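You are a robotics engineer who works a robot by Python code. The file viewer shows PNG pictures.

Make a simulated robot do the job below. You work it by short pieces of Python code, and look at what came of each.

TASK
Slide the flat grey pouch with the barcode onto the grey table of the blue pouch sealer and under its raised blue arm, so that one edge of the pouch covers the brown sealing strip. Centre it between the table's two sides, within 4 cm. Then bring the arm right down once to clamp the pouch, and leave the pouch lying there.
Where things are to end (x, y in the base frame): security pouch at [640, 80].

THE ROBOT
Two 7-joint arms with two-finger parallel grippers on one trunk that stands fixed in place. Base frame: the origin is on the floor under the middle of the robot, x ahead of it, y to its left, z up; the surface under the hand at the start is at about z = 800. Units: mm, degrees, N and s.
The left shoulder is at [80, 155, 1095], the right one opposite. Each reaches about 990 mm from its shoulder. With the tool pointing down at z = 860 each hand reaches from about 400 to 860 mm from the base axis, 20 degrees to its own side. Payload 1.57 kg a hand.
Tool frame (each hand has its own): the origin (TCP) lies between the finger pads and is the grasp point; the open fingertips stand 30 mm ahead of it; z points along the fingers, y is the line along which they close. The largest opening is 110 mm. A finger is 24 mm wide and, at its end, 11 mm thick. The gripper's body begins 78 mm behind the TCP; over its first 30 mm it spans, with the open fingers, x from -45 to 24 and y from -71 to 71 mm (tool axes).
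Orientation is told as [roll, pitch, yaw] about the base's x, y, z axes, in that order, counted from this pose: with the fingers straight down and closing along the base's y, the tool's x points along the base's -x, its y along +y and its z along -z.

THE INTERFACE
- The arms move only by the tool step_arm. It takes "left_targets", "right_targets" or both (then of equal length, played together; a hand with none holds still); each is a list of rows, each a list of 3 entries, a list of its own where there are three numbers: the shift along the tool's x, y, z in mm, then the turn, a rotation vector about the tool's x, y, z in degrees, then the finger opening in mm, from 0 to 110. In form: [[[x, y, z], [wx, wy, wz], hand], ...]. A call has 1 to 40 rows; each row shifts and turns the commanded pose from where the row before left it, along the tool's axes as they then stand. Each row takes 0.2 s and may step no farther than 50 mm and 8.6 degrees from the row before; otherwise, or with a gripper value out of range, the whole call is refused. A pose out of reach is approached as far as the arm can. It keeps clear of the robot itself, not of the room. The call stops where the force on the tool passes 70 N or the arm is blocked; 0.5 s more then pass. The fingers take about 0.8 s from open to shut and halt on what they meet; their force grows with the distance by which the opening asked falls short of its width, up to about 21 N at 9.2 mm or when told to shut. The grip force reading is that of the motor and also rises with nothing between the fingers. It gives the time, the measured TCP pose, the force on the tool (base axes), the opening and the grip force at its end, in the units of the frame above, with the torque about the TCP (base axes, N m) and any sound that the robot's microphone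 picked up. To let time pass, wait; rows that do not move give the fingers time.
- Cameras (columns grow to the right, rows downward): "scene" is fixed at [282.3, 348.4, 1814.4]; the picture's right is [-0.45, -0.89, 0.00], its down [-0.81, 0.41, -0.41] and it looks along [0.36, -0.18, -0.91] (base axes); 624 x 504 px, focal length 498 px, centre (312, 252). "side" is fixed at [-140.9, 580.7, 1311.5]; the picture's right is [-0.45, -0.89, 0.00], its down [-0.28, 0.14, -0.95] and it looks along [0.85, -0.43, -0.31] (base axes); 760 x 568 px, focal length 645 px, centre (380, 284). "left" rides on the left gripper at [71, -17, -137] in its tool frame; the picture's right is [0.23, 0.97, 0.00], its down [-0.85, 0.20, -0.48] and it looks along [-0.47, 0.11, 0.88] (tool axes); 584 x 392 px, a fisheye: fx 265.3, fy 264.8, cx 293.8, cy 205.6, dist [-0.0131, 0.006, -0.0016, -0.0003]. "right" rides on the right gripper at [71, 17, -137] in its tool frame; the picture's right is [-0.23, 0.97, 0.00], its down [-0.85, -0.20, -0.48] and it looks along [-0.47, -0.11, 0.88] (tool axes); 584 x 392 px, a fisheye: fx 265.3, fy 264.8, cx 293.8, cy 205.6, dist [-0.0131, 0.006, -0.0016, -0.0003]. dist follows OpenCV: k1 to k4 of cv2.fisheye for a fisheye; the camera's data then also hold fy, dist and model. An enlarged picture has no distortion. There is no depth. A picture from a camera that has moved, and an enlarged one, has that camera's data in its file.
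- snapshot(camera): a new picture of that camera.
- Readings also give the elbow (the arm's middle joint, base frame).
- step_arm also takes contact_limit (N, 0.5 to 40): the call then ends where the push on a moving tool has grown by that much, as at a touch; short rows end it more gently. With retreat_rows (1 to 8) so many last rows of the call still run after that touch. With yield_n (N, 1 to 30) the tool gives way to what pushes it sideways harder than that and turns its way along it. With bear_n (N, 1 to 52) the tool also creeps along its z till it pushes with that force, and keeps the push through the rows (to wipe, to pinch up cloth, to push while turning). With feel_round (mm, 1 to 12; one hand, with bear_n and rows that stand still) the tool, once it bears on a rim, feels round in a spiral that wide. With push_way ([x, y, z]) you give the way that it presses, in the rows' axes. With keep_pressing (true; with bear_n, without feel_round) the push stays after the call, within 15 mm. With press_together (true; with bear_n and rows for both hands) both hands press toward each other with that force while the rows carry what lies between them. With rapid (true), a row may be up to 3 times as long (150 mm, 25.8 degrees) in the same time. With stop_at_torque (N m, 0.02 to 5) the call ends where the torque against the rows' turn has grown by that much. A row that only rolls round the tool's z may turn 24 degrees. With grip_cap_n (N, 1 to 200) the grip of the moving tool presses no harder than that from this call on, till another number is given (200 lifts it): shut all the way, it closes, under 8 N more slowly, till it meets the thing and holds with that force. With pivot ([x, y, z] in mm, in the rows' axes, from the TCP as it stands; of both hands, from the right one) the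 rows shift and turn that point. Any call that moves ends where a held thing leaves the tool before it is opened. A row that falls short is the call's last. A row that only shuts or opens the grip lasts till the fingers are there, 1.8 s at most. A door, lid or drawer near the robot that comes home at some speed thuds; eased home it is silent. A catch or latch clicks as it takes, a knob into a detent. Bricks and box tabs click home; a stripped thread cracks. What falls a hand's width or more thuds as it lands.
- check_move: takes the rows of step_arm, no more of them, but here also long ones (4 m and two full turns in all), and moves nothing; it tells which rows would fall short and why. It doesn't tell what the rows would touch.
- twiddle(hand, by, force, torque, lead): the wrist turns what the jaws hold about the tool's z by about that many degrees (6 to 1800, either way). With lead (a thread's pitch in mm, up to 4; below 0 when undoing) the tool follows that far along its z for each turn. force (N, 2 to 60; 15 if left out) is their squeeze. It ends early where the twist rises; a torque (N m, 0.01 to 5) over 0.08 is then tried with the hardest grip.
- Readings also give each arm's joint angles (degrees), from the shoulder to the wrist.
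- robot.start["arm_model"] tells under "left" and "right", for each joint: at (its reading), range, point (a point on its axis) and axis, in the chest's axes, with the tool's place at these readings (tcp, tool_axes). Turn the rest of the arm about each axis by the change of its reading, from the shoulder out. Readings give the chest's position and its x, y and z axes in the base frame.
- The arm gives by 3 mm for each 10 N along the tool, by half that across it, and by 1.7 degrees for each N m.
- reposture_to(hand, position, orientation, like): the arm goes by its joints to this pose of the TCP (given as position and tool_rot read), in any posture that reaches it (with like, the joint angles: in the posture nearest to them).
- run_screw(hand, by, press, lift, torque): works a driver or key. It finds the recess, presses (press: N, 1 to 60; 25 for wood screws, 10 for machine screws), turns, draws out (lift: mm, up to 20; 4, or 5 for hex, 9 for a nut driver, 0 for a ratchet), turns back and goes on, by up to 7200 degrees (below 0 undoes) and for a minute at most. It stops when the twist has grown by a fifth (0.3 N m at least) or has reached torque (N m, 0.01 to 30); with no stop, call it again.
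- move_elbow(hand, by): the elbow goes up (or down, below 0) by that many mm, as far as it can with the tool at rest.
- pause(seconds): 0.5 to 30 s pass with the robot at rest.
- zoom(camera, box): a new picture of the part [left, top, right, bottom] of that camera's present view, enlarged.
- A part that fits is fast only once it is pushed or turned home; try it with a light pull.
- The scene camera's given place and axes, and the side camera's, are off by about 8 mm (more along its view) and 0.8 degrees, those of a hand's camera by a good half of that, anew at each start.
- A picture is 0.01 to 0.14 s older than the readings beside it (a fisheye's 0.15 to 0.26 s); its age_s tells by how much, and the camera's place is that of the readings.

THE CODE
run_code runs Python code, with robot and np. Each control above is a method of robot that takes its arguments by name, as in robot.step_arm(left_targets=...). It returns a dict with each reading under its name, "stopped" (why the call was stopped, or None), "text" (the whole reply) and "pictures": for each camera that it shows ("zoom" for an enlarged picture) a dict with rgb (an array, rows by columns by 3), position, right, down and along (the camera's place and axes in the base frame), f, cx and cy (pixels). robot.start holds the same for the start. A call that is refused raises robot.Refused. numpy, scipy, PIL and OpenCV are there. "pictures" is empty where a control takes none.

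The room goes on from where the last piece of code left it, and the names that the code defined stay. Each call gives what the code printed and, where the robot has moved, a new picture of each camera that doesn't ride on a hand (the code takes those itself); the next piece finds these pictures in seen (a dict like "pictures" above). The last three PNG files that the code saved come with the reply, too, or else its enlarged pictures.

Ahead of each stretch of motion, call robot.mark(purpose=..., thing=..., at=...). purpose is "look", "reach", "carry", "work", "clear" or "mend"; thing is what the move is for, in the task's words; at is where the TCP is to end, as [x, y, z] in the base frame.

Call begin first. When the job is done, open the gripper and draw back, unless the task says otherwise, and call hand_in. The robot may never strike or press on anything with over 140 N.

Request:
begin()

```text
The code runs in /workdir/runs/start0.
time_s: 0.0
left_position: [462.7, 338.3, 1248.0]
left_tool_rot: [0.0, 0.1, 0.0]
left_force: [-0.1, -1.1, -0.3]
left_torque: [0.03, 0.0, 0.02]
left_opening: 110.2
left_gripper_force: 0.0
left_joint angles: [16.9, 1.5, -0.3, 89.9, -8.7, 85.9, -16.8]
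left_elbow: [125.4, 231.4, 1478.7]
right_position: [513.6, -7.5, 1289.9]
right_tool_rot: [-0.1, 0.2, 0.0]
right_force: [-0.3, 0.3, -0.1]
right_torque: [0.0, 0.02, -0.02]
right_opening: 109.8
right_gripper_force: 0.0
right_joint angles: [-26.4, 14.0, 0.3, 76.0, -8.3, 94.1, 26.3]
right_elbow: [197.2, -156.0, 1469.7]
chest position: [83.8, 0.7, 1095.4]
chest axes: [[1.0, 0.0, -0.0026], [0.0, 1.0, -0.0006], [0.0026, 0.0006, 1.0]]
at 0 s; pictures: scene, side
```

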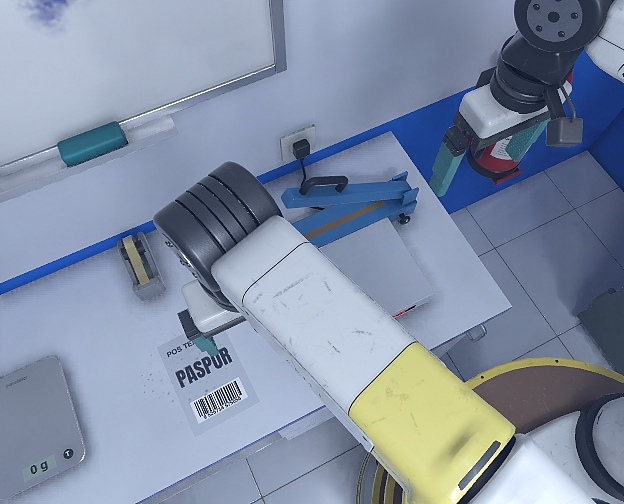

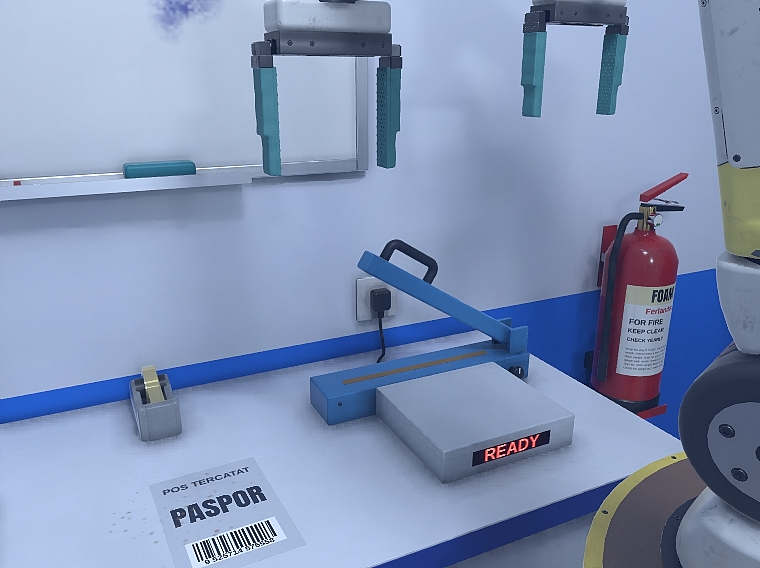

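```python
from PIL import Image
import cv2
print(robot.start.keys())
for k,v in robot.start['pictures'].items():
    print(k,{a:(b if a!='rgb' else b.shape) for a,b in v.items()})
def save(p,name,s=1):
    im=Image.fromarray(np.asarray(p['rgb']).astype(np.uint8))
    if s!=1: im=im.resize((int(im.width*s),int(im.height*s)),Image.LANCZOS)
    im.save(name)
L0=robot.snapshot(camera='left')['pictures']['left']
R0=robot.snapshot(camera='right')['pictures']['right']
save(L0,'l0.png',2);save(R0,'r0.png',2)
z=robot.zoom(camera='side',box=[120,420,340,568])['pictures']['zoom']
print({a:(b if a!='rgb' else b.shape) for a,b in z.items()})
print({a:(b if a!='rgb' else b.shape) for a,b in L0.items()})
save(z,'z0.png')
```

```text
dict_keys(['stopped', 'text', 'time_s', 'left_position', 'left_tool_rot', 'left_force', 'left_torque', 'left_opening', 'left_gripper_force', 'left_joint angles', 'left_elbow', 'right_position', 'right_tool_rot', 'right_force', 'right_torque', 'right_opening', 'right_gripper_force', 'right_joint angles', 'right_elbow', 'chest position', 'chest axes', 'pictures', 'arm_model'])
scene {'position': array([ 282.3,  348.4, 1814.4]), 'right': array([-0.4538, -0.8911,  0.    ]), 'down': array([-0.8146,  0.4148, -0.4054]), 'along': array([ 0.3613, -0.184 , -0.9141]), 'f': 497.5, 'cx': 312.0, 'cy': 252.0, 'age_s': 0.019, 'rgb': (504, 624, 3)}
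right {'position': array([ 442.4,    7.9, 1427.3]), 'right': array([ 0.2274,  0.9739, -0.0024]), 'down': array([ 0.856 , -0.1987,  0.4773]), 'along': array([ 0.4643, -0.1106, -0.8787]), 'f': 265.3, 'cx': 293.8, 'cy': 205.6, 'fy': 264.8, 'dist': array([-0.0131,  0.006 , -0.0016, -0.0003]), 'model': 'fisheye', 'age_s': 0.178, 'rgb': (392, 584, 3)}
left {'position': array([ 393.5,  321.8, 1384.5]), 'right': array([-2.266e-01,  9.740e-01, -1.000e-04]), 'down': array([0.8556, 0.1991, 0.4777]), 'along': array([ 0.4654,  0.1082, -0.8785]), 'f': 265.3, 'cx': 293.8, 'cy': 205.6, 'fy': 264.8, 'dist': array([-0.0131,  0.006 , -0.0016, -0.0003]), 'model': 'fisheye', 'age_s': 0.207, 'rgb': (392, 584, 3)}
side {'position': array([-140.9,  580.7, 1311.5]), 'right': array([-0.4492, -0.8934,  0.    ]), 'down': array([-0.2785,  0.14  , -0.9502]), 'along': array([ 0.8489, -0.4268, -0.3117]), 'f': 644.6, 'cx': 380.0, 'cy': 284.0, 'age_s': 0.017, 'rgb': (568, 760, 3)}
{'position': array([-140.9,  580.7, 1311.5]), 'right': array([-0.4492, -0.8934,  0.    ]), 'down': array([-0.2785,  0.14  , -0.9502]), 'along': array([ 0.8489, -0.4268, -0.3117]), 'f': 2227.0, 'cx': 898.2, 'cy': -413.1, 'age_s': 0.017, 'rgb': (568, 760, 3)}
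{'position': array([ 393.5,  321.8, 1384.5]), 'right': array([-2.266e-01,  9.740e-01, -1.000e-04]), 'down': array([0.8556, 0.1991, 0.4777]), 'along': array([ 0.4654,  0.1082, -0.8785]), 'f': 265.3, 'cx': 293.8, 'cy': 205.6, 'fy': 264.8, 'dist': array([-0.0131,  0.006 , -0.0016, -0.0003]), 'model': 'fisheye', 'age_s': 0.207, 'rgb': (392, 584, 3)}
at 0 s; pictures: l0.png, r0.png, z0.png
```

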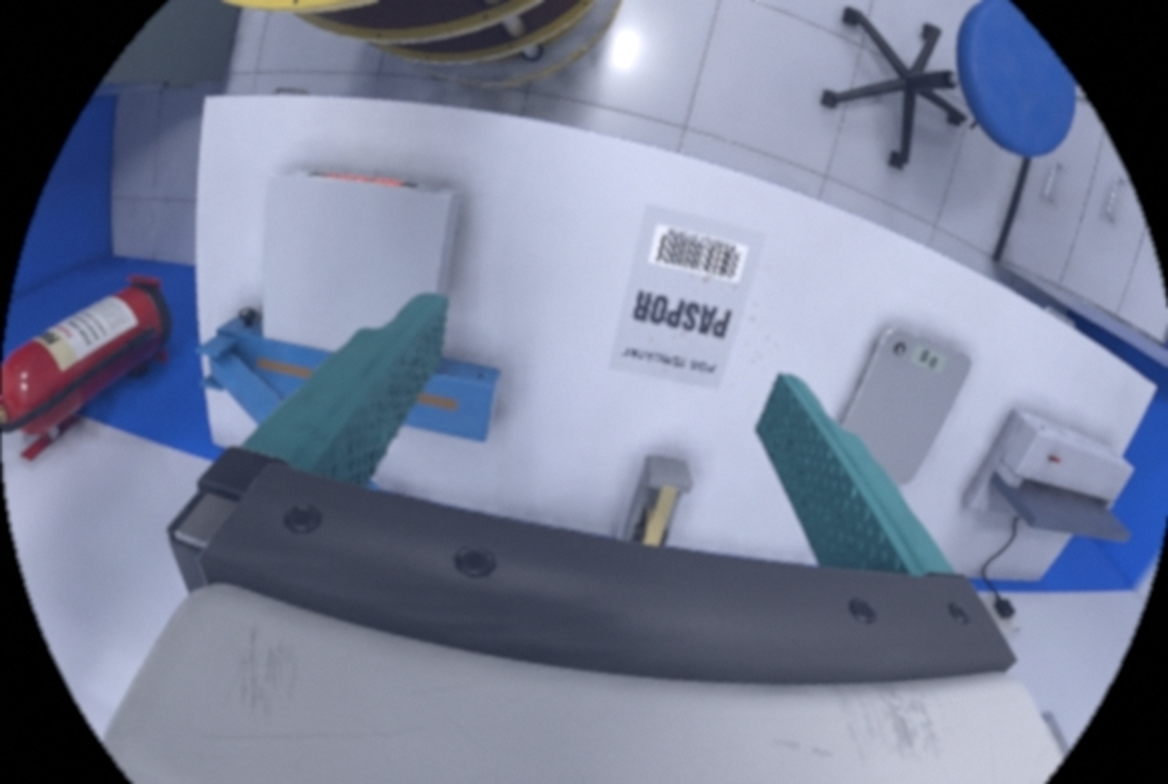

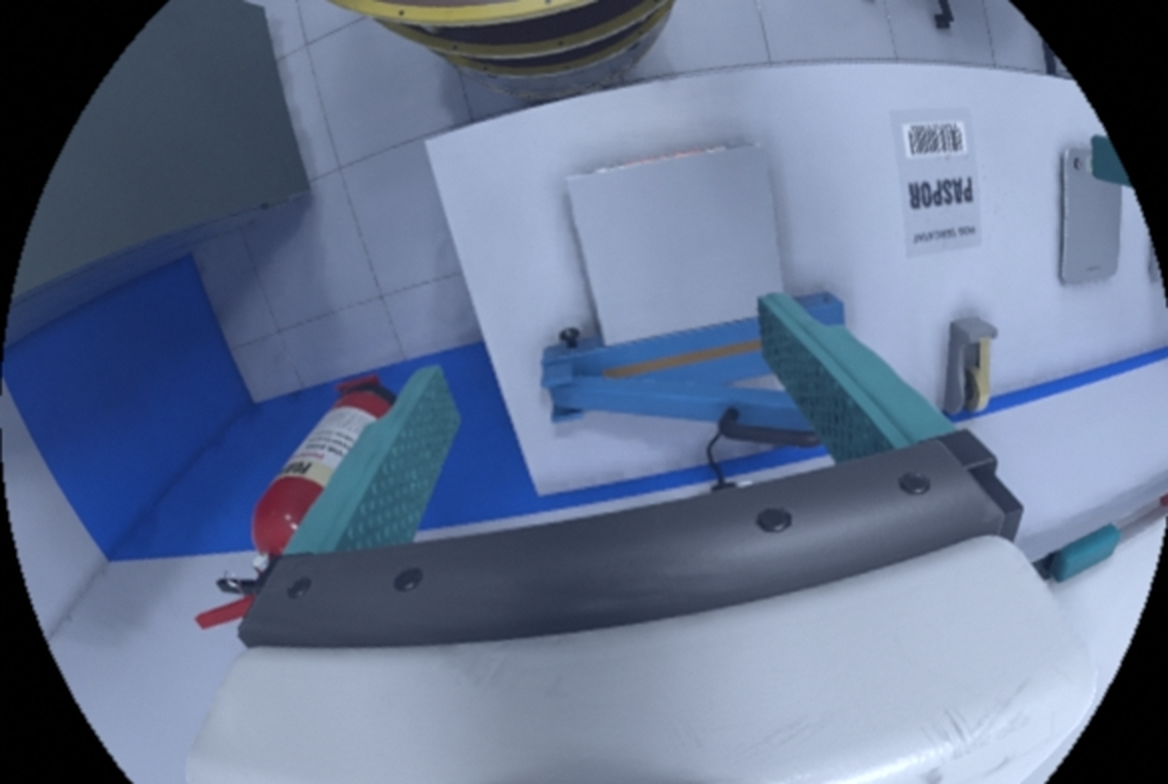

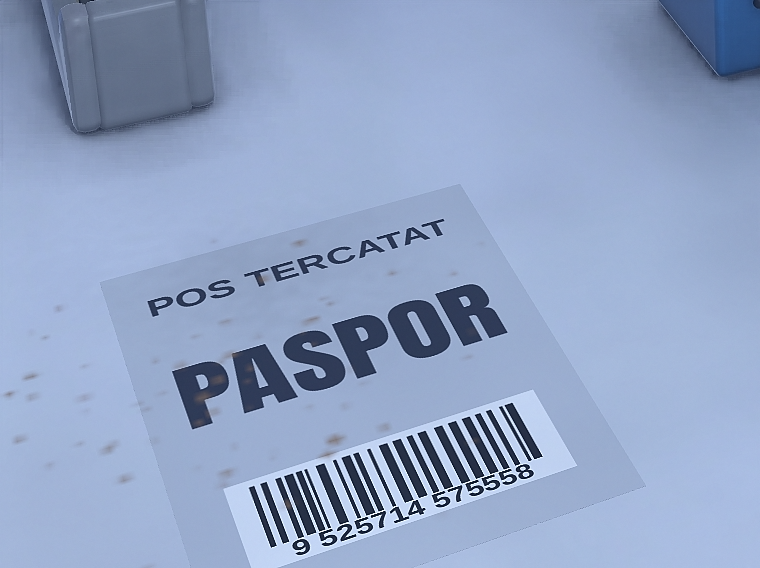

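```python
Z={}
def zoom(cam,box,name):
    z=robot.zoom(camera=cam,box=box)['pictures']['zoom']; Z[name]=z; save(z,name+'.png'); return z
zoom('side',[295,225,595,495],'zs1')
zoom('scene',[140,310,290,450],'zc1')
zoom('scene',[270,150,470,340],'zc2')
for k,z in Z.items(): print(k,z['rgb'].shape,z['f'],z['cx'],z['cy'])
```

```text
zs1 (568, 760, 3) 1356.2 243.3 124.1
zc1 (504, 624, 3) 1790.9 661.2 -208.8
zc2 (504, 624, 3) 1319.6 158.1 270.6
at 0 s; pictures: zs1.png, zc1.png, zc2.png
```

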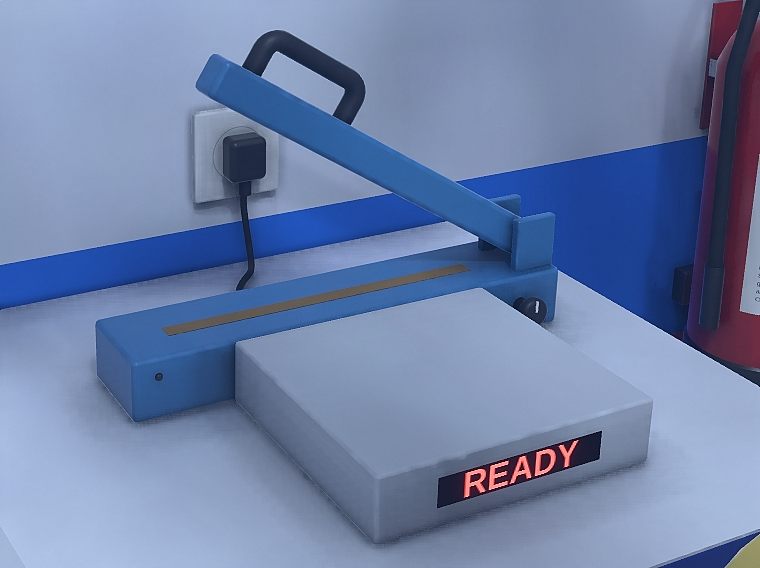

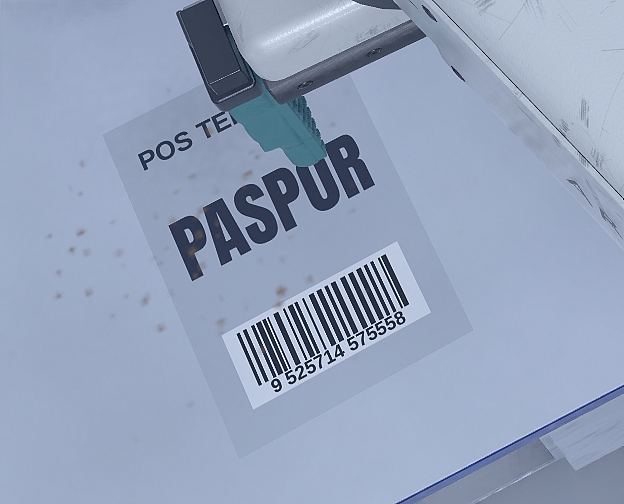

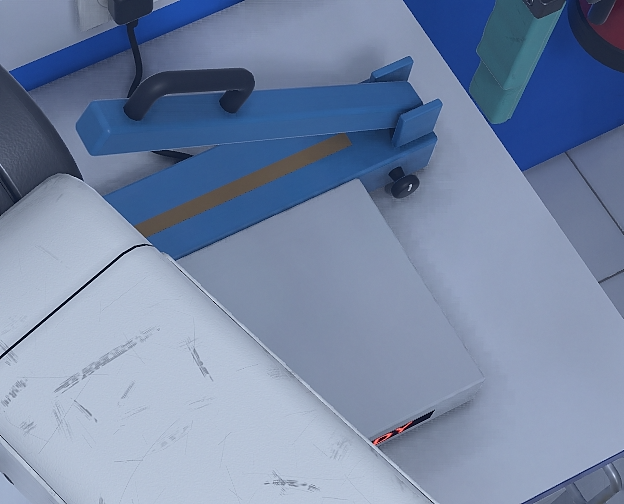

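```python
zoom('left',[285,80,405,210],'zl1')
zoom('right',[255,55,445,240],'zr1')
zoom('left',[85,70,265,235],'zl2')
for k,z in Z.items(): print(k,z['rgb'].shape,z['f'],z['cx'],z['cy'],z['along'],z.get('dist'))
```

```text
zs1 (568, 760, 3) 1356.2 243.3 124.1 [ 0.8489 -0.4268 -0.3117] None
zc1 (504, 624, 3) 1790.9 661.2 -208.8 [ 0.3613 -0.184  -0.9141] None
zc2 (504, 624, 3) 1319.6 158.1 270.6 [ 0.3613 -0.184  -0.9141] None
zl1 (584, 584, 3) 1023.0 60.5 565.6 [ 0.4654  0.1082 -0.8785] None
zr1 (584, 584, 3) 641.5 106.5 482.6 [ 0.4643 -0.1106 -0.8787] None
zl2 (584, 584, 3) 553.7 644.3 461.7 [ 0.4654  0.1082 -0.8785] None
at 0 s; pictures: zl1.png, zr1.png, zl2.png
```

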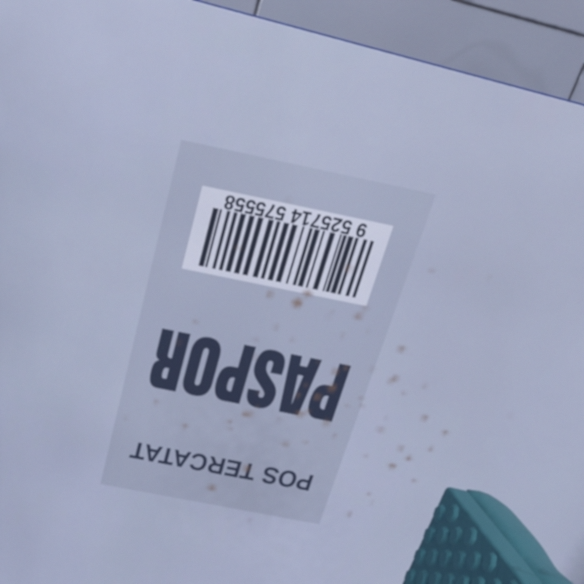

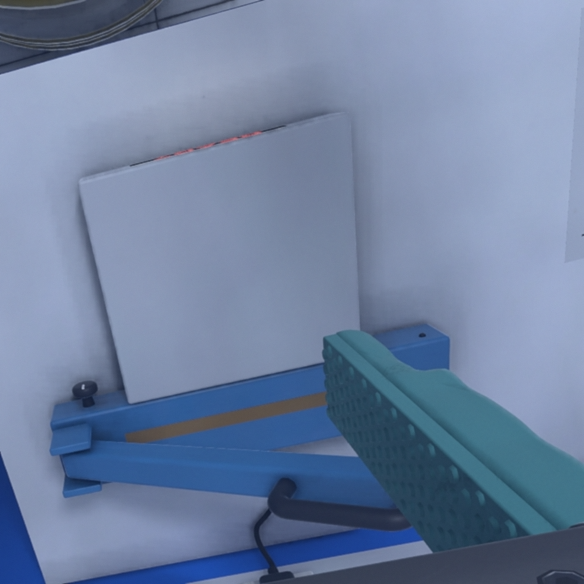

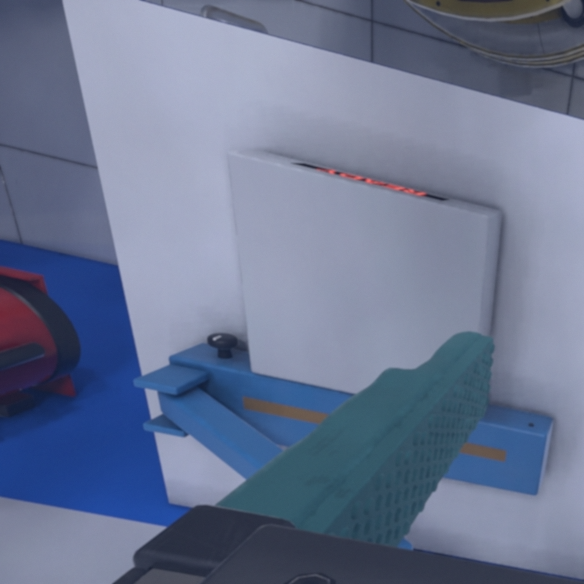

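```python
def ray(p,u,v):
    if p.get('model')=='fisheye':
        K=np.array([[p['f'],0,p['cx']],[0,p['fy'],p['cy']],[0,0,1.]])
        x,y=cv2.fisheye.undistortPoints(np.array([[[u,v]]],float),K,np.array(p['dist']))[0,0]
    else:
        x=(u-p['cx'])/p['f']; y=(v-p['cy'])/p.get('fy',p['f'])
    d=np.array(p['along'])+x*np.array(p['right'])+y*np.array(p['down'])
    return np.array(p['position'],float), d/np.linalg.norm(d)
def onz(p,u,v,z):
    o,d=ray(p,u,v); return o+d*(z-o[2])/d[2]
def tri(*obs):
    A=np.zeros((3,3));b=np.zeros(3);rs=[]
    for p,u,v in obs:
        o,d=ray(p,u,v); M=np.eye(3)-np.outer(d,d); A+=M;b+=M@o;rs.append((o,M))
    X=np.linalg.solve(A,b)
    return X.round(1),[round(float(np.linalg.norm(M@(X-o))),1) for o,M in rs]
def proj(p,X):
    d=np.array(X,float)-p['position']; c=np.array([d@p['right'],d@p['down'],d@p['along']])
    if p.get('model')=='fisheye':
        K=np.array([[p['f'],0,p['cx']],[0,p['fy'],p['cy']],[0,0,1.]])
        return cv2.fisheye.distortPoints(np.array([[c[:2]/c[2]]]),K,np.array(p['dist']))[0,0]
    return np.array([p['cx']+p['f']*c[0]/c[2],p['cy']+p.get('fy',p['f'])*c[1]/c[2]])
np.set_printoptions(suppress=True,precision=1)
Z['z0']=z0=robot.zoom(camera='side',box=[120,420,340,568])['pictures']['zoom']
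zs1,zc1,zc2,zl1,zr1,zl2=[Z[k] for k in ['zs1','zc1','zc2','zl1','zr1','zl2']]
print('pouch far-left',tri((z0,100,282),(zc1,103,134),(zl1,319,523)))
print('pouch far-right',tri((z0,460,184),(zl1,101,483),(zr1,565,262)))
print('pouch near-right',tri((z0,646,487),(zc1,474,330),(zl1,181,140)))
print('pouch near-left',tri((zc1,239,459),(zl1,435,195)))
for n,p,pts in [('side',z0,[(100,282),(460,184),(646,487)]),('scene',zc1,[(103,134),(474,330),(239,459),(400,503),(623,383)]),('left',zl1,[(319,523),(101,483),(181,140),(435,195),(195,0),(583,104)])]:
    print(n,[onz(p,*q,800) for q in pts])
print('table near-right top',tri((zs1,652,399),(zc2,485,378),(zr1,79,180),(zl2,229,152)))
print('table near-left top',tri((zs1,378,478),(zr1,347,112),(zl2,491,213)))
print('table far-right top',tri((zs1,480,288),(zc2,359,180),(zr1,128,403),(zl2,252,372)))
print('strip right end',tri((zs1,465,267),(zc2,349,140),(zr1,127,438),(zl2,244,404)))
print('strip left end',tri((zs1,165,331),(zl2,505,456)))
print('body left near top',tri((zs1,133,365),(zr1,449,338),(zl2,546,435)))
print('body left far top',tri((zs1,96,321),(zl2,537,494)))
```

```text
pouch far-left (array([631.2, 531.5, 808.2]), [5.7, 8.0, 11.4])
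pouch far-right (array([637.2, 396.6, 805. ]), [8.7, 7.7, 3.1])
pouch near-right (array([438.7, 387.4, 803.2]), [5.0, 6.8, 9.9])
pouch near-left (array([426.3, 505.8, 890. ]), [1.4, 1.4])
side [array([635.2, 527.8, 800. ]), array([638. , 387.9, 800. ]), array([437.8, 382.9, 800. ])]
scene [array([637.1, 525.5, 800. ]), array([442.5, 381.6, 800. ]), array([439. , 520.5, 800. ]), array([380.2, 453. , 800. ]), array([380.8, 321.4, 800. ])]
left [array([635.9, 546.9, 800. ]), array([640.4, 405.1, 800. ]), array([438.4, 397.8, 800. ]), array([433.8, 540. , 800. ]), array([374.3, 386.3, 800. ]), array([374.1, 597.4, 800. ])]
table near-right top (array([466.8, -27.1, 847.5]), [6.9, 3.4, 4.8, 4.3])
table near-left top (array([465.4, 192.4, 848.9]), [7.4, 4.5, 6.5])
table far-right top (array([664.5, -28.7, 847.7]), [7.2, 3.6, 5.2, 5.9])
strip right end (array([699.6, -38.1, 851. ]), [7.9, 4.4, 5.5, 6.9])
strip left end (array([698.3, 231.9, 853.8]), [7.4, 7.4])
body left near top (array([667.9, 271.3, 850.5]), [8.7, 3.8, 6.5])
body left far top (array([737.6, 271.9, 854.2]), [8.0, 8.0])
at 0 s; pictures: 011_zoom.png
```

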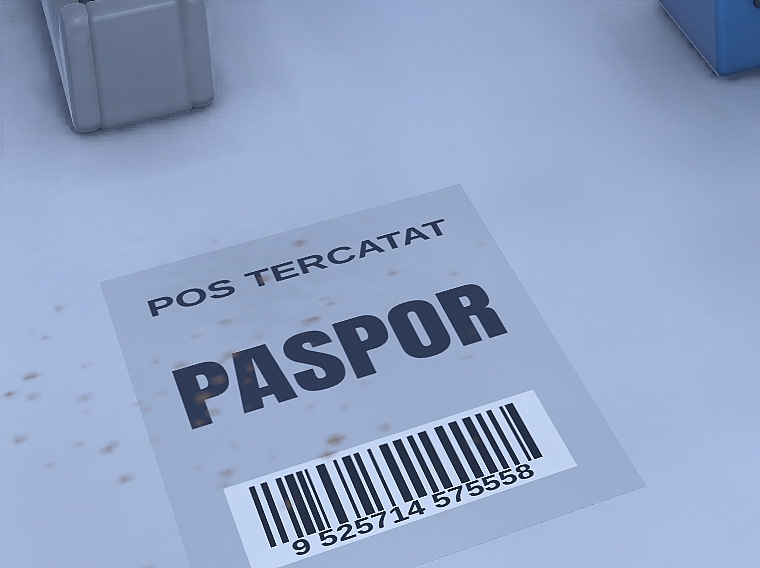

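```python
zoom('side',[250,510,330,568],'za')
zoom('scene',[170,390,330,500],'zb')
zoom('side',[380,440,720,568],'zc')
```

```text
at 0 s; pictures: za.png, zb.png, zc.png
```

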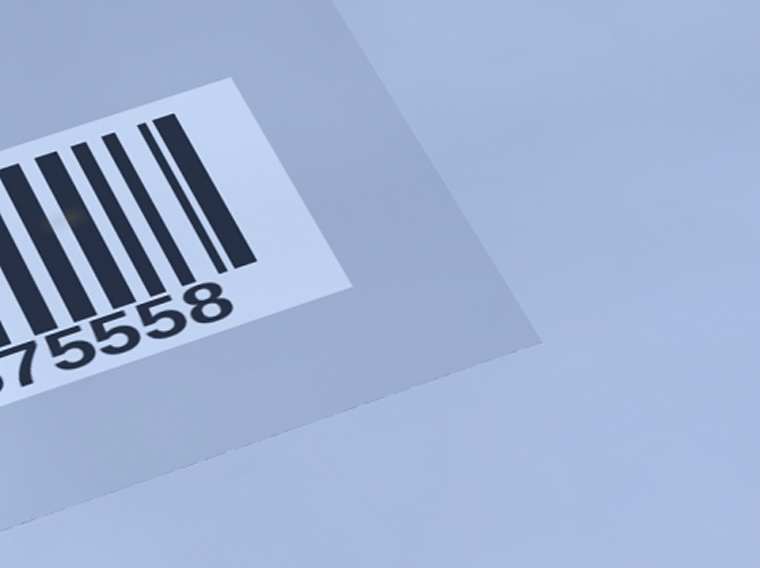

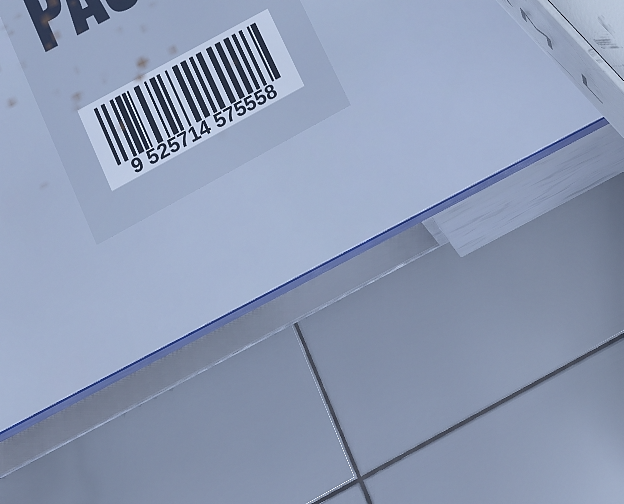

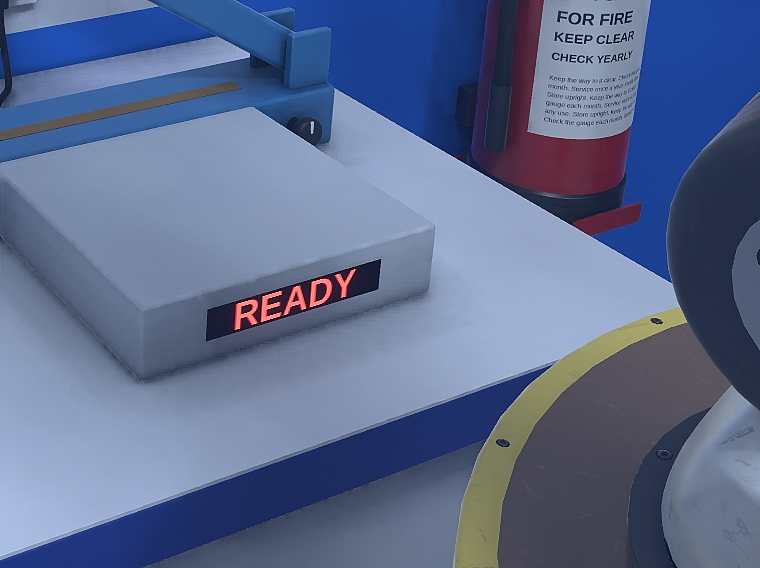

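```python
import pprint
am=robot.start['arm_model']
np.set_printoptions(suppress=True,precision=3)
pprint.pprint(am)
S=robot.start['pictures']
zoom('scene',[340,330,624,504],'zd')
zoom('left',[100,0,340,70],'ze')
```

```text
{'left': {'at': [16.9, 1.47, -0.26, 89.91, -8.75, 85.86, -16.75],
          'axis': [[-0.0026, 0.1587, 0.9873],
                   [-0.2903, 0.9447, -0.1526],
                   [-0.0219, -0.166, -0.9859],
                   [-0.2947, 0.9434, -0.1523],
                   [-0.9554, -0.2875, 0.068],
                   [-0.2882, 0.9576, -0.0005],
                   [-0.0041, -0.0007, 1.0]],
          'point': [[-2.5, 130.5, -147.7],
                    [-2.8, 154.3, 0.4],
                    [-0.3, 173.8, 116.4],
                    [42.6, 230.5, 384.4],
                    [149.7, 268.8, 414.8],
                    [375.6, 336.8, 398.7],
                    [375.9, 336.9, 328.7]],
          'range': [[-129.0, 129.0],
                    [-84.0, 118.0],
                    [-147.0, 147.0],
                    [2.0, 147.0],
                    [-164.0, 164.0],
                    [-115.0, 115.0],
                    [-172.0, 172.0]],
          'slides': [False, False, False, False, False, False, False],
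          'tcp': [376.6, 337.0, 155.8],
          'tool_axes': [[-1.0, 0.0001, -0.0041],
                        [0.0001, 1.0, 0.0007],
                        [0.0041, 0.0007, -1.0]]},
 'right': {'at': [-26.38, 14.0, 0.28, 75.96, -8.31, 94.06, 26.34],
           'axis': [[0.0026, 0.1599, -0.9871],
                    [-0.4447, 0.8843, 0.1421],
                    [0.2142, -0.0491, 0.9756],
                    [-0.4489, 0.8821, 0.1429],
                    [0.8936, 0.4426, 0.0748],
                    [-0.4438, 0.8961, -0.0012],
                    [0.0041, 0.0007, -1.0]],
           'point': [[-2.5, -131.7, -147.8],
                     [-2.8, -155.7, 0.2],
                     [22.4, -161.5, 115.0],
                     [114.6, -156.9, 376.4],
                     [213.9, -113.8, 422.8],
                     [425.3, -9.2, 440.5],
                     [425.6, -9.1, 370.5]],
           'range': [[-129.0, 129.0],
                     [-84.0, 118.0],
                     [-147.0, 147.0],
                     [2.0, 147.0],
                     [-164.0, 164.0],
                     [-115.0, 115.0],
                     [-172.0, 172.0]],
           'slides': [False, False, False, False, False, False, False],
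           'tcp': [426.3, -9.0, 197.5],
           'tool_axes': [[-1.0, 0.0, -0.0041],
                         [0.0, 1.0, 0.0007],
                         [0.0041, 0.0007, -1.0]]}}
at 0 s; pictures: zd.png, ze.png
```

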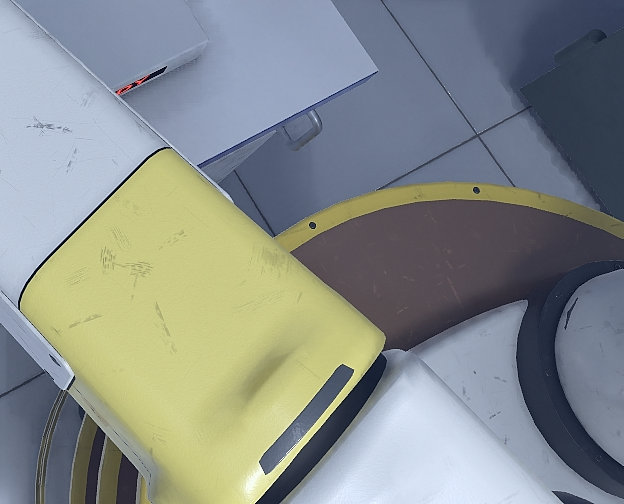

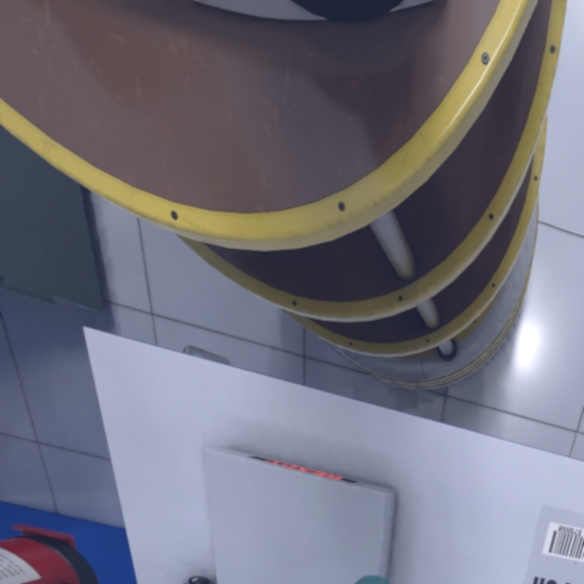

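```python
np.set_printoptions(suppress=True,precision=1)
zd,ze,zc=Z['zd'],Z['ze'],Z['zc']
print('screw1',tri((zd,313,225),(zc,502,443),(ze,341,206)))
print('screw2',tri((zd,476,190),(zc,656,321),(ze,175,215)))
print('desk corner',tri((zd,378,71),(ze,83,327)))
print('arm tip top near',tri((zs1,229,62),(zc2,108,130)))
print('arm tip top far',tri((zs1,213,53),(zc2,91,101)))
print('arm tip bottom near',tri((zs1,211,97),(zc2,91,155)))
print('handle top left',tri((zs1,274,39),(zc2,160,81),(zr1,402,519)))
print('handle top right',tri((zs1,356,83),(zc2,244,78),(zr1,280,505)))
print('handle foot right',tri((zs1,343,118),(zc2,231,103),(zr1,286,487)))
print('handle foot left',tri((zs1,253,70),(zc2,135,111)))
print('cheek near top left',tri((zs1,517,221),(zc2,404,117),(zr1,90,443)))
print('cheek near top right',tri((zs1,555,213),(zc2,442,103),(zr1,50,451)))
from scipy.spatial.transform import Rotation as Rot
from scipy.optimize import least_squares
CP=np.array(robot.start['chest position']);CA=np.array(robot.start['chest axes']).T
def fk(h,q,pts=False):
    m=am[h];R=np.eye(3);t=np.zeros(3);P=[]
    for i in range(7):
        a=np.array(m['axis'][i]);a/=np.linalg.norm(a);p=np.array(m['point'][i])
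        P.append(CP+CA@(R@p+t))
        Ri=Rot.from_rotvec(a*np.radians(q[i]-m['at'][i])).as_matrix()
        t=R@(p-Ri@p)+t;R=R@Ri
    X=CP+CA@(R@np.array(m['tcp'])+t);T=CA@R@np.array(m['tool_axes']).T
    return (X,T,np.array(P)) if pts else (X,T)
print(fk('left',robot.start['left_joint angles'],True))
print(fk('right',robot.start['right_joint angles'],True))
```

```text
screw1 (array([260.8,  85.4, 885.7]), [86.1, 30.2, 62.7])
screw2 (array([270.8, -57.3, 885.8]), [79.9, 38.5, 48.1])
desk corner (array([ 376. , -180.1,  792.9]), [1.0, 1.0])
arm tip top near (array([ 687. ,  177.6, 1055.5]), [1.7, 1.7])
arm tip top far (array([ 711.8,  178.1, 1056.2]), [1.6, 1.6])
arm tip bottom near (array([ 687.8,  191.2, 1031.4]), [1.4, 1.4])
handle top left (array([ 696.6,  138.5, 1070.1]), [5.6, 3.0, 6.4])
handle top right (array([ 696.2,   70.7, 1027. ]), [5.9, 1.3, 5.7])
handle foot right (array([ 696.8,   80.5, 1001. ]), [5.9, 1.6, 6.7])
handle foot left (array([ 698.5,  152.4, 1043.5]), [1.4, 1.4])
cheek near top left (array([674.6, -70.6, 896.8]), [6.8, 2.4, 7.9])
cheek near top right (array([ 673. , -107. ,  896.9]), [7.3, 0.4, 7.6])
(array([ 460.7,  337.8, 1249.8]), array([[-1.,  0.,  0.],
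       [ 0.,  1., -0.],
       [-0., -0., -1.]]), array([[  80.9,  131.1,  947.6],
       [  81. ,  155. , 1095.7],
       [  83.9,  174.6, 1211.7],
       [ 127.6,  231.5, 1479.5],
       [ 234.8,  269.9, 1509.6],
       [ 460.6,  338. , 1492.7],
       [ 460.6,  338. , 1422.7]]))
(array([ 510.2,   -8. , 1291.6]), array([[-1., -0.,  0.],
       [-0.,  1., -0.],
       [-0., -0., -1.]]), array([[  80.9, -131.1,  947.7],
       [  81. , -155. , 1095.7],
       [ 106.5, -160.7, 1210.4],
       [ 199.4, -155.9, 1471.6],
       [ 298.8, -112.7, 1517.7],
       [ 510.1,   -7.9, 1534.6],
       [ 510.2,   -7.9, 1464.6]]))
at 0 s; pictures: none, as the robot has not moved
```

```python
print('screw1',tri((zd,313,225),(zc,502,443),(ze,175,215)))
print('screw2',tri((zd,476,190),(zc,656,321)))
R00=np.diag([-1.,1,-1])
def Rrpy(r): return Rot.from_euler('xyz',r,degrees=True).as_matrix()@R00
def rpy(R): return Rot.from_matrix(R@R00.T).as_euler('xyz',degrees=True)
st=dict(robot.start)
def pose(h): return np.array(st[h+'_position'],float),Rrpy(st[h+'_tool_rot'])
def Rside(yaw,tilt,up=1):
    a,t=np.radians(yaw),np.radians(tilt)
    z=np.array([np.cos(a)*np.cos(t),np.sin(a)*np.cos(t),-np.sin(t)])
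    x=up*np.array([-np.sin(a),np.cos(a),0]);return np.column_stack([x,np.cross(z,x),z])
def torows(p,R,poses):
    rows=[]
    for q,Q,o in poses:
        q=np.array(q,float)
        rows.append([(R.T@(q-p)).tolist(),np.degrees(Rot.from_matrix(R.T@Q).as_rotvec()).tolist(),float(o)]);p,R=q,Q
    return rows
def ik(h,X,R,q0,w=0.02):
    rg=np.array(am[h]['range']);q0=np.array(q0,float)
    def f(q):
        x,T=fk(h,q);return np.r_[x-X,300*Rot.from_matrix(R.T@T).as_rotvec(),w*(q-q0)]
    s=least_squares(f,np.clip(q0,rg[:,0]+1,rg[:,1]-1),bounds=(rg[:,0],rg[:,1]));return s.x,np.linalg.norm(s.fun[:6])
from scipy.spatial.transform import Slerp
def simpath(h,wps,q=None,n=8):
    q=np.array(st[h+'_joint angles'] if q is None else q);p,R=fk(h,q)
    for X,Q in wps:
        sl=Slerp([0,1],Rot.from_matrix([R,Q]));X=np.array(X,float);em=0
        for s in np.linspace(0,1,n+1)[1:]:
            q,e=ik(h,p+(X-p)*s,sl(s).as_matrix(),q);em=max(e,em)
        P=fk(h,q,True)[2];print(X,'q',q,'err %.1f'%em,'elbow',P[3],'wrist',P[5]);p,R=X,Q
    return q
for up in (1,-1):
    print(up)
    W=[([535,462,830],Rside(0 if up==1 else -45,90,up)),([420,462,830],Rside(0 if up==1 else -45,90,up)),([330,500,870],Rside(-45,40,up)),([295,510,800],Rside(-45,0,up)),([342,462,800],Rside(-45,0,up)),([360,440,930],Rside(-45,0,up)),([430,82,900],Rside(-45,10,up))]
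    simpath('left',W)
    print(robot.check_move(left_targets=torows(*pose('left'),[(a,b,40) for a,b in W]))['text'])
```

```text
screw1 (array([288.5,   8.7, 845.4]), [26.3, 59.4, 34.8])
screw2 (array([279.1, -93.3, 882.2]), [57.0, 57.0])
1
[535. 462. 830.] q [  39.4   42.4    7.5   97.1  -21.1   37.4 -107.5] err 0.0 elbow [ 310.5  376.5 1327.2] wrist [ 535.   461.9 1072.9]
[420. 462. 830.] q [  46.8   33.5    5.9  116.2  -23.3   26.1 -111.6] err 0.0 elbow [ 253.6  379.9 1369.5] wrist [ 420.   461.9 1072.9]
[330. 500. 870.] q [ 125.8   79.6   82.3  108.6  -40.2   60.  -172. ] err 0.0 elbow [-114.4  497.2 1106.9] wrist [ 198.4  631.5 1026.2]
[295. 510. 800.] q [ 128.7  118.    97.6   90.   -40.1   87.6 -172. ] err 55.9 elbow [-107.3  418.8  871.3] wrist [126.9 678.  852.2]
[342. 462. 800.] q [ 128.5  118.    91.7   98.5  -41.1   76.9 -172. ] err 55.2 elbow [-104.7  417.8  867.9] wrist [173.4 629.3 849.3]
[360. 440. 930.] q [ 127.7  115.9   98.2  108.2  -35.1   71.7 -168.3] err 41.8 elbow [-106.3  428.9  882.8] wrist [188.2 611.7 930.1]
[430.  82. 900.] q [  95.4   91.3   54.7  147.   -42.3  -10.5 -172. ] err 25.4 elbow [  75.3  538.  1002.7] wrist [281.3 266.8 922.9]
left hand would fall short: row 4, 5, 6, 7 (row 4: joint 1, 2, 7 at its end (1 is at the shoulder); short by 30.0 mm and 15.0 degrees; no clear posture reaches the last pose from here; it does with the tool turned by [-11.0, -11.0, 0.0] degrees about the base axes)
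-1
[535. 462. 830.] q [ 26.7  42.6 -10.3  97.1  -1.   35.6  11.8] err 0.0 elbow [ 340.   333.4 1333.3] wrist [ 535.   462.  1072.9]
[420. 462. 830.] q [ 33.7  33.8 -10.5 116.2  -2.4  24.3   4.9] err 0.0 elbow [ 284.5  346.1 1373.9] wrist [ 420.   462.  1072.9]
[330. 500. 870.] q [ 97.3  42.5  27.9 108.6  27.3  53.8 -51.5] err 0.0 elbow [  61.8  483.8 1312.3] wrist [ 198.5  631.6 1026.2]
[295. 510. 800.] q [105.3  76.4  30.1  83.1  28.6  86.3 -60.3] err 0.0 elbow [  -2.8  540.2 1094.1] wrist [123.3 681.8 800. ]
[342. 462. 800.] q [103.1  75.7  31.9  92.2  31.1  76.8 -62.9] err 0.0 elbow [  12.8  543.3 1099. ] wrist [170.3 633.8 800. ]
[360. 440. 930.] q [106.6  59.2  38.8 108.2  38.   73.8 -59.7] err 0.0 elbow [   3.7  523.1 1213.7] wrist [188.3 611.8 930. ]
[430.  82. 900.] q [  84.2   77.9   45.4  147.   108.9   27.1 -139.2] err 25.3 elbow [ 147.4  543.5 1089.9] wrist [281.3 266.8 922.9]
left hand would fall short: row 7 (row 7: joint 4 at its end (1 is at the shoulder); short by 88.0 mm and 2.0 degrees; no clear posture reaches the last pose from here; it does with the tool turned by [-9.0, -6.0, -10.0] degrees about the base axes)
at 0 s; pictures: scene, side
```

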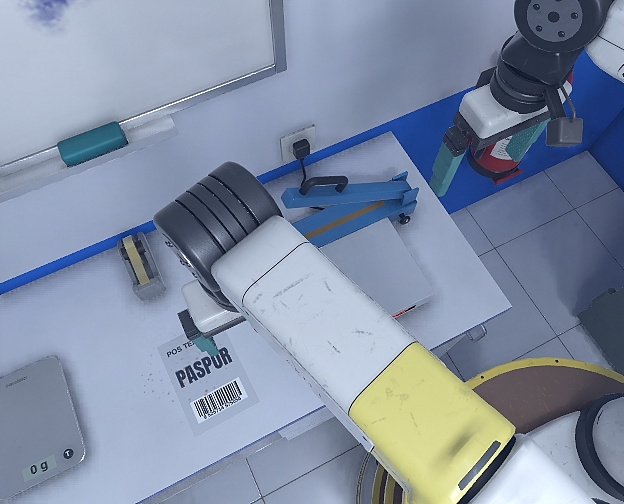

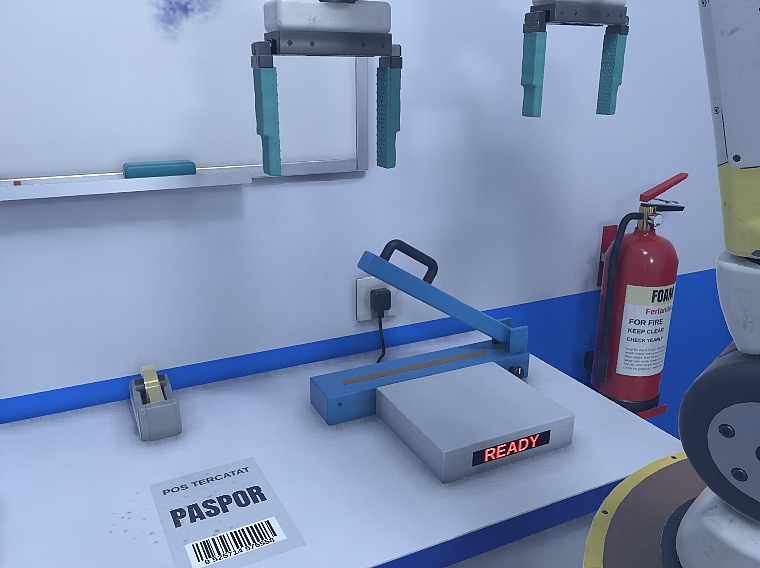

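```python
obs=[(zd,[(275,237),(340,202),(400,186),(460,182),(540,192),(620,222)]),(zc,[(455,560),(467,490),(500,418),(560,362),(620,327),(680,307)]),(ze,[(0,122),(80,184),(180,235),(270,250),(360,230),(450,150),(535,10)])]
def f(x): return [np.hypot(*(onz(p,u,v,x[2])[:2]-[x[0],0]))-x[1] for p,L in obs for u,v in L]
s=least_squares(f,[0,280,860]);print('plate cx,r,z',s.x,s.fun)
for yaw in (-50,-60,-70,-80):
  for X,t in (([435,100,885],0),([435,135,885],0),([435,135,870],15),([435,170,885],0),([545,130,870],20),([545,225,885],0)):
    W=[([535,462,830],Rside(yaw,90,-1)),([420,462,830],Rside(yaw,90,-1)),([330,520,880],Rside(yaw,40,-1)),([300,570,800],Rside(yaw,0,-1)),([342,510,800],Rside(yaw,0,-1)),([360,490,930],Rside(yaw,0,-1)),(X,Rside(yaw,t,-1))]
    print(yaw,X,t,robot.check_move(left_targets=torows(*pose('left'),[(a,b,40) for a,b in W]))['text'][:200])
```

```text
plate cx,r,z [ -9.5 298.2 885. ] [ 2.3  2.2  1.4  0.5 -0.4 -3.7 -6.1 -4.8 -1.6 -0.   3.   4.5 -5.7 -4.3
 -1.1  1.7  4.9  2.6  4.6]
-50 [435, 100, 885] 0 every row is in reach
-50 [435, 135, 885] 0 every row is in reach
-50 [435, 135, 870] 15 every row is in reach
-50 [435, 170, 885] 0 every row is in reach
-50 [545, 130, 870] 20 every row is in reach
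-50 [545, 225, 885] 0 every row is in reach
-60 [435, 100, 885] 0 every row is in reach
-60 [435, 135, 885] 0 every row is in reach
-60 [435, 135, 870] 15 every row is in reach
-60 [435, 170, 885] 0 every row is in reach
-60 [545, 130, 870] 20 every row is in reach
-60 [545, 225, 885] 0 every row is in reach
-70 [435, 100, 885] 0 left hand would fall short: row 4 (row 4: joint 6 at its end (1 is at the shoulder); short by 7.0 mm and 3.0 degrees; another posture of the arm reaches the last pose)
-70 [435, 135, 885] 0 left hand would fall short: row 4 (row 4: joint 6 at its end (1 is at the shoulder); short by 7.0 mm and 3.0 degrees; another posture of the arm reaches the last pose)
-70 [435, 135, 870] 15 left hand would fall short: row 4 (row 4: joint 6 at its end (1 is at the shoulder); short by 7.0 mm and 3.0 degrees; another posture of the arm reaches the last pose)
-70 [435, 170, 885] 0 left hand would fall short: row 4 (row 4: joint 6 at its end (1 is at the shoulder); short by 7.0 mm and 3.0 degrees; another posture of the arm reaches the last pose)
-70 [545, 130, 870] 20 left hand would fall short: row 4 (row 4: joint 6 at its end (1 is at the shoulder); short by 7.0 mm and 3.0 degrees; another posture of the arm reaches the last pose)
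-70 [545, 225, 885] 0 left hand would fall short: row 4 (row 4: joint 6 at its end (1 is at the shoulder); short by 7.0 mm and 3.0 degrees; another posture of the arm reaches the last pose)
-80 [435, 100, 885] 0 left hand would fall short: row 4, 5 (row 4: joint 6 at its end (1 is at the shoulder); short by 24.0 mm and 10.0 degrees; another posture of the arm reaches the last pose)
-80 [435, 135, 885] 0 left hand would fall short: row 4, 5 (row 4: joint 6 at its end (1 is at the shoulder); short by 24.0 mm and 10.0 degrees; another posture of the arm reaches the last pose)
-80 [435, 135, 870] 15 left hand would fall short: row 4, 5 (row 4: joint 6 at its end (1 is at the shoulder); short by 24.0 mm and 10.0 degrees; another posture of the arm reaches the last pose)
-80 [435, 170, 885] 0 left hand would fall short: row 4, 5 (row 4: joint 6 at its end (1 is at the shoulder); short by 24.0 mm and 10.0 degrees; another posture of the arm reaches the last pose)
-80 [545, 130, 870] 20 left hand would fall short: row 4, 5 (row 4: joint 6 at its end (1 is at the shoulder); short by 24.0 mm and 10.0 degrees; another posture of the arm reaches the last pose)
-80 [545, 225, 885] 0 left hand would fall short: row 4, 5 (row 4: joint 6 at its end (1 is at the shoulder); short by 24.0 mm and 10.0 degrees; another posture of the arm reaches the last pose)
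at 0 s; pictures: scene, side
```

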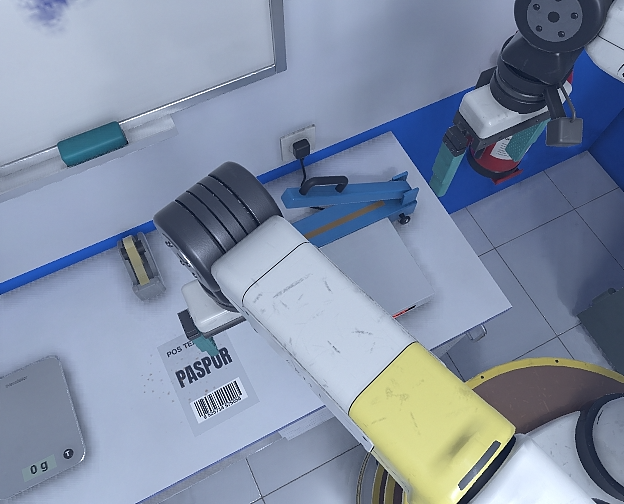

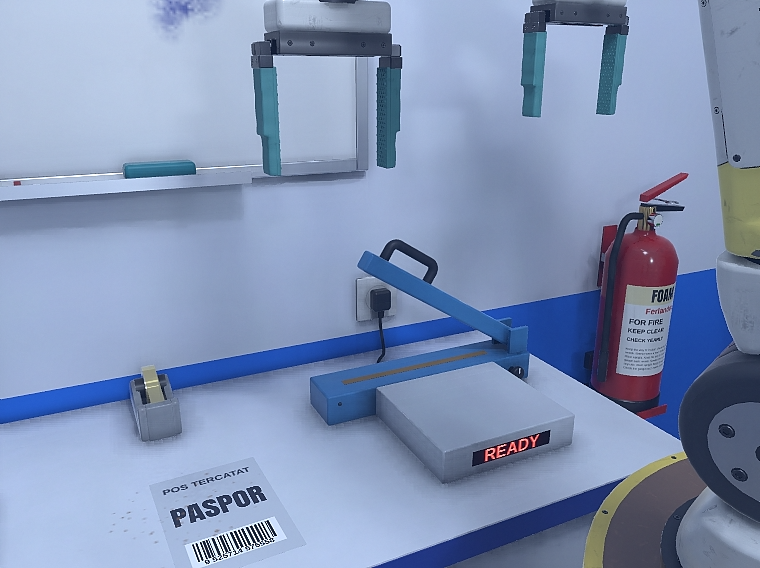

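```python
print('stool base',onz(L0,455,41,60),'seat',onz(L0,508,38,550))
from scipy.interpolate import PchipInterpolator
def plan(h,wps,v=42.,w=7.5,start=None):
    p,R=pose(h) if start is None else start[:2]
    o0=float(np.clip(st[h+'_opening'],0,110)) if start is None else start[2]
    o0=OP.get(h,o0)
    P=[p]+[np.array(a[0],float) for a in wps];Q=[R]+[a[1] for a in wps];O=[o0]+[a[2] for a in wps]
    d=[max(np.linalg.norm(P[i+1]-P[i])/v,np.degrees(Rot.from_matrix(Q[i].T@Q[i+1]).magnitude())/w,1e-3) for i in range(len(wps))]
    T=np.r_[0,np.cumsum(d)];sp=PchipInterpolator(T,np.array(P));sl=Slerp(T,Rot.from_matrix(Q))
    n=int(np.ceil(T[-1]))
    while True:
        k=np.arange(n);u=np.minimum(1,np.minimum(k+1,n-k)/2.5);s=np.clip(np.cumsum(u)/u.sum()*T[-1],0,T[-1])
        poses=[(sp(t),sl(t).as_matrix(),np.interp(t,T,O)) for t in s];rows=torows(p,R,poses)
        if max(np.linalg.norm(r[0]) for r in rows)<=min(49,v*1.12) and max(np.linalg.norm(r[1]) for r in rows)<=min(8.5,w*1.1): return rows,poses
        n+=1
OP={'left':110.,'right':110.}
def show(r,h):
    print('t',r['time_s'],'stopped',r['stopped'],'|',{k[len(h)+1:]:r[k] for k in r if k.startswith(h+'_')})
    for l in r['text'].splitlines():
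        if not l.startswith(('left_','right_','chest','time_s')): print('  ',l)
def step(h,rows,**kw):
    r=robot.step_arm(**{h+'_targets':rows},**kw);st.update(r);OP[h]=rows[-1][2];show(r,h);return r
def go(h,wps,v=42.,w=7.5,**kw):
    rows,_=plan(h,wps,v,w)
    c=robot.check_move(**{h+'_targets':rows})['text']
    if 'every row is in reach' not in c: raise RuntimeError(c)
    return step(h,rows,**kw)
def snap(c,name,s=2):
    p=robot.snapshot(camera=c)['pictures'][c];Z[name]=p;save(p,name+'.png',s);return p
YAW=-55
RS=Rside(YAW,90,-1)
robot.mark(purpose='reach',thing='security pouch',at=[535,461,830])
r=go('left',[([530,452,930],RS,20),([535,461,848],RS,20)])
print(r['pictures'].keys())
L1=snap('left','l1')
```

```text
stool base [ -77.6 1096.9   60. ] seat [ -46.9 1046.1  550. ]
t 3.3 stopped None | {'position': [536.7, 459.5, 847.6], 'tool_rot': [0.1, -0.1, 34.7], 'force': [-0.6, -0.3, 0.0], 'torque': [-0.02, -0.01, 0.0], 'opening': 20.1, 'gripper_force': 0.0, 'joint angles': [26.7, 40.1, -9.4, 97.8, -2.8, 37.1, 3.2], 'elbow': [328.5, 330.4, 1347.8]}
   left joints allow a turn about the tool's z of: [220.0, -220.0]
dict_keys([])
at 3 s; pictures: scene, side, l1.png
```

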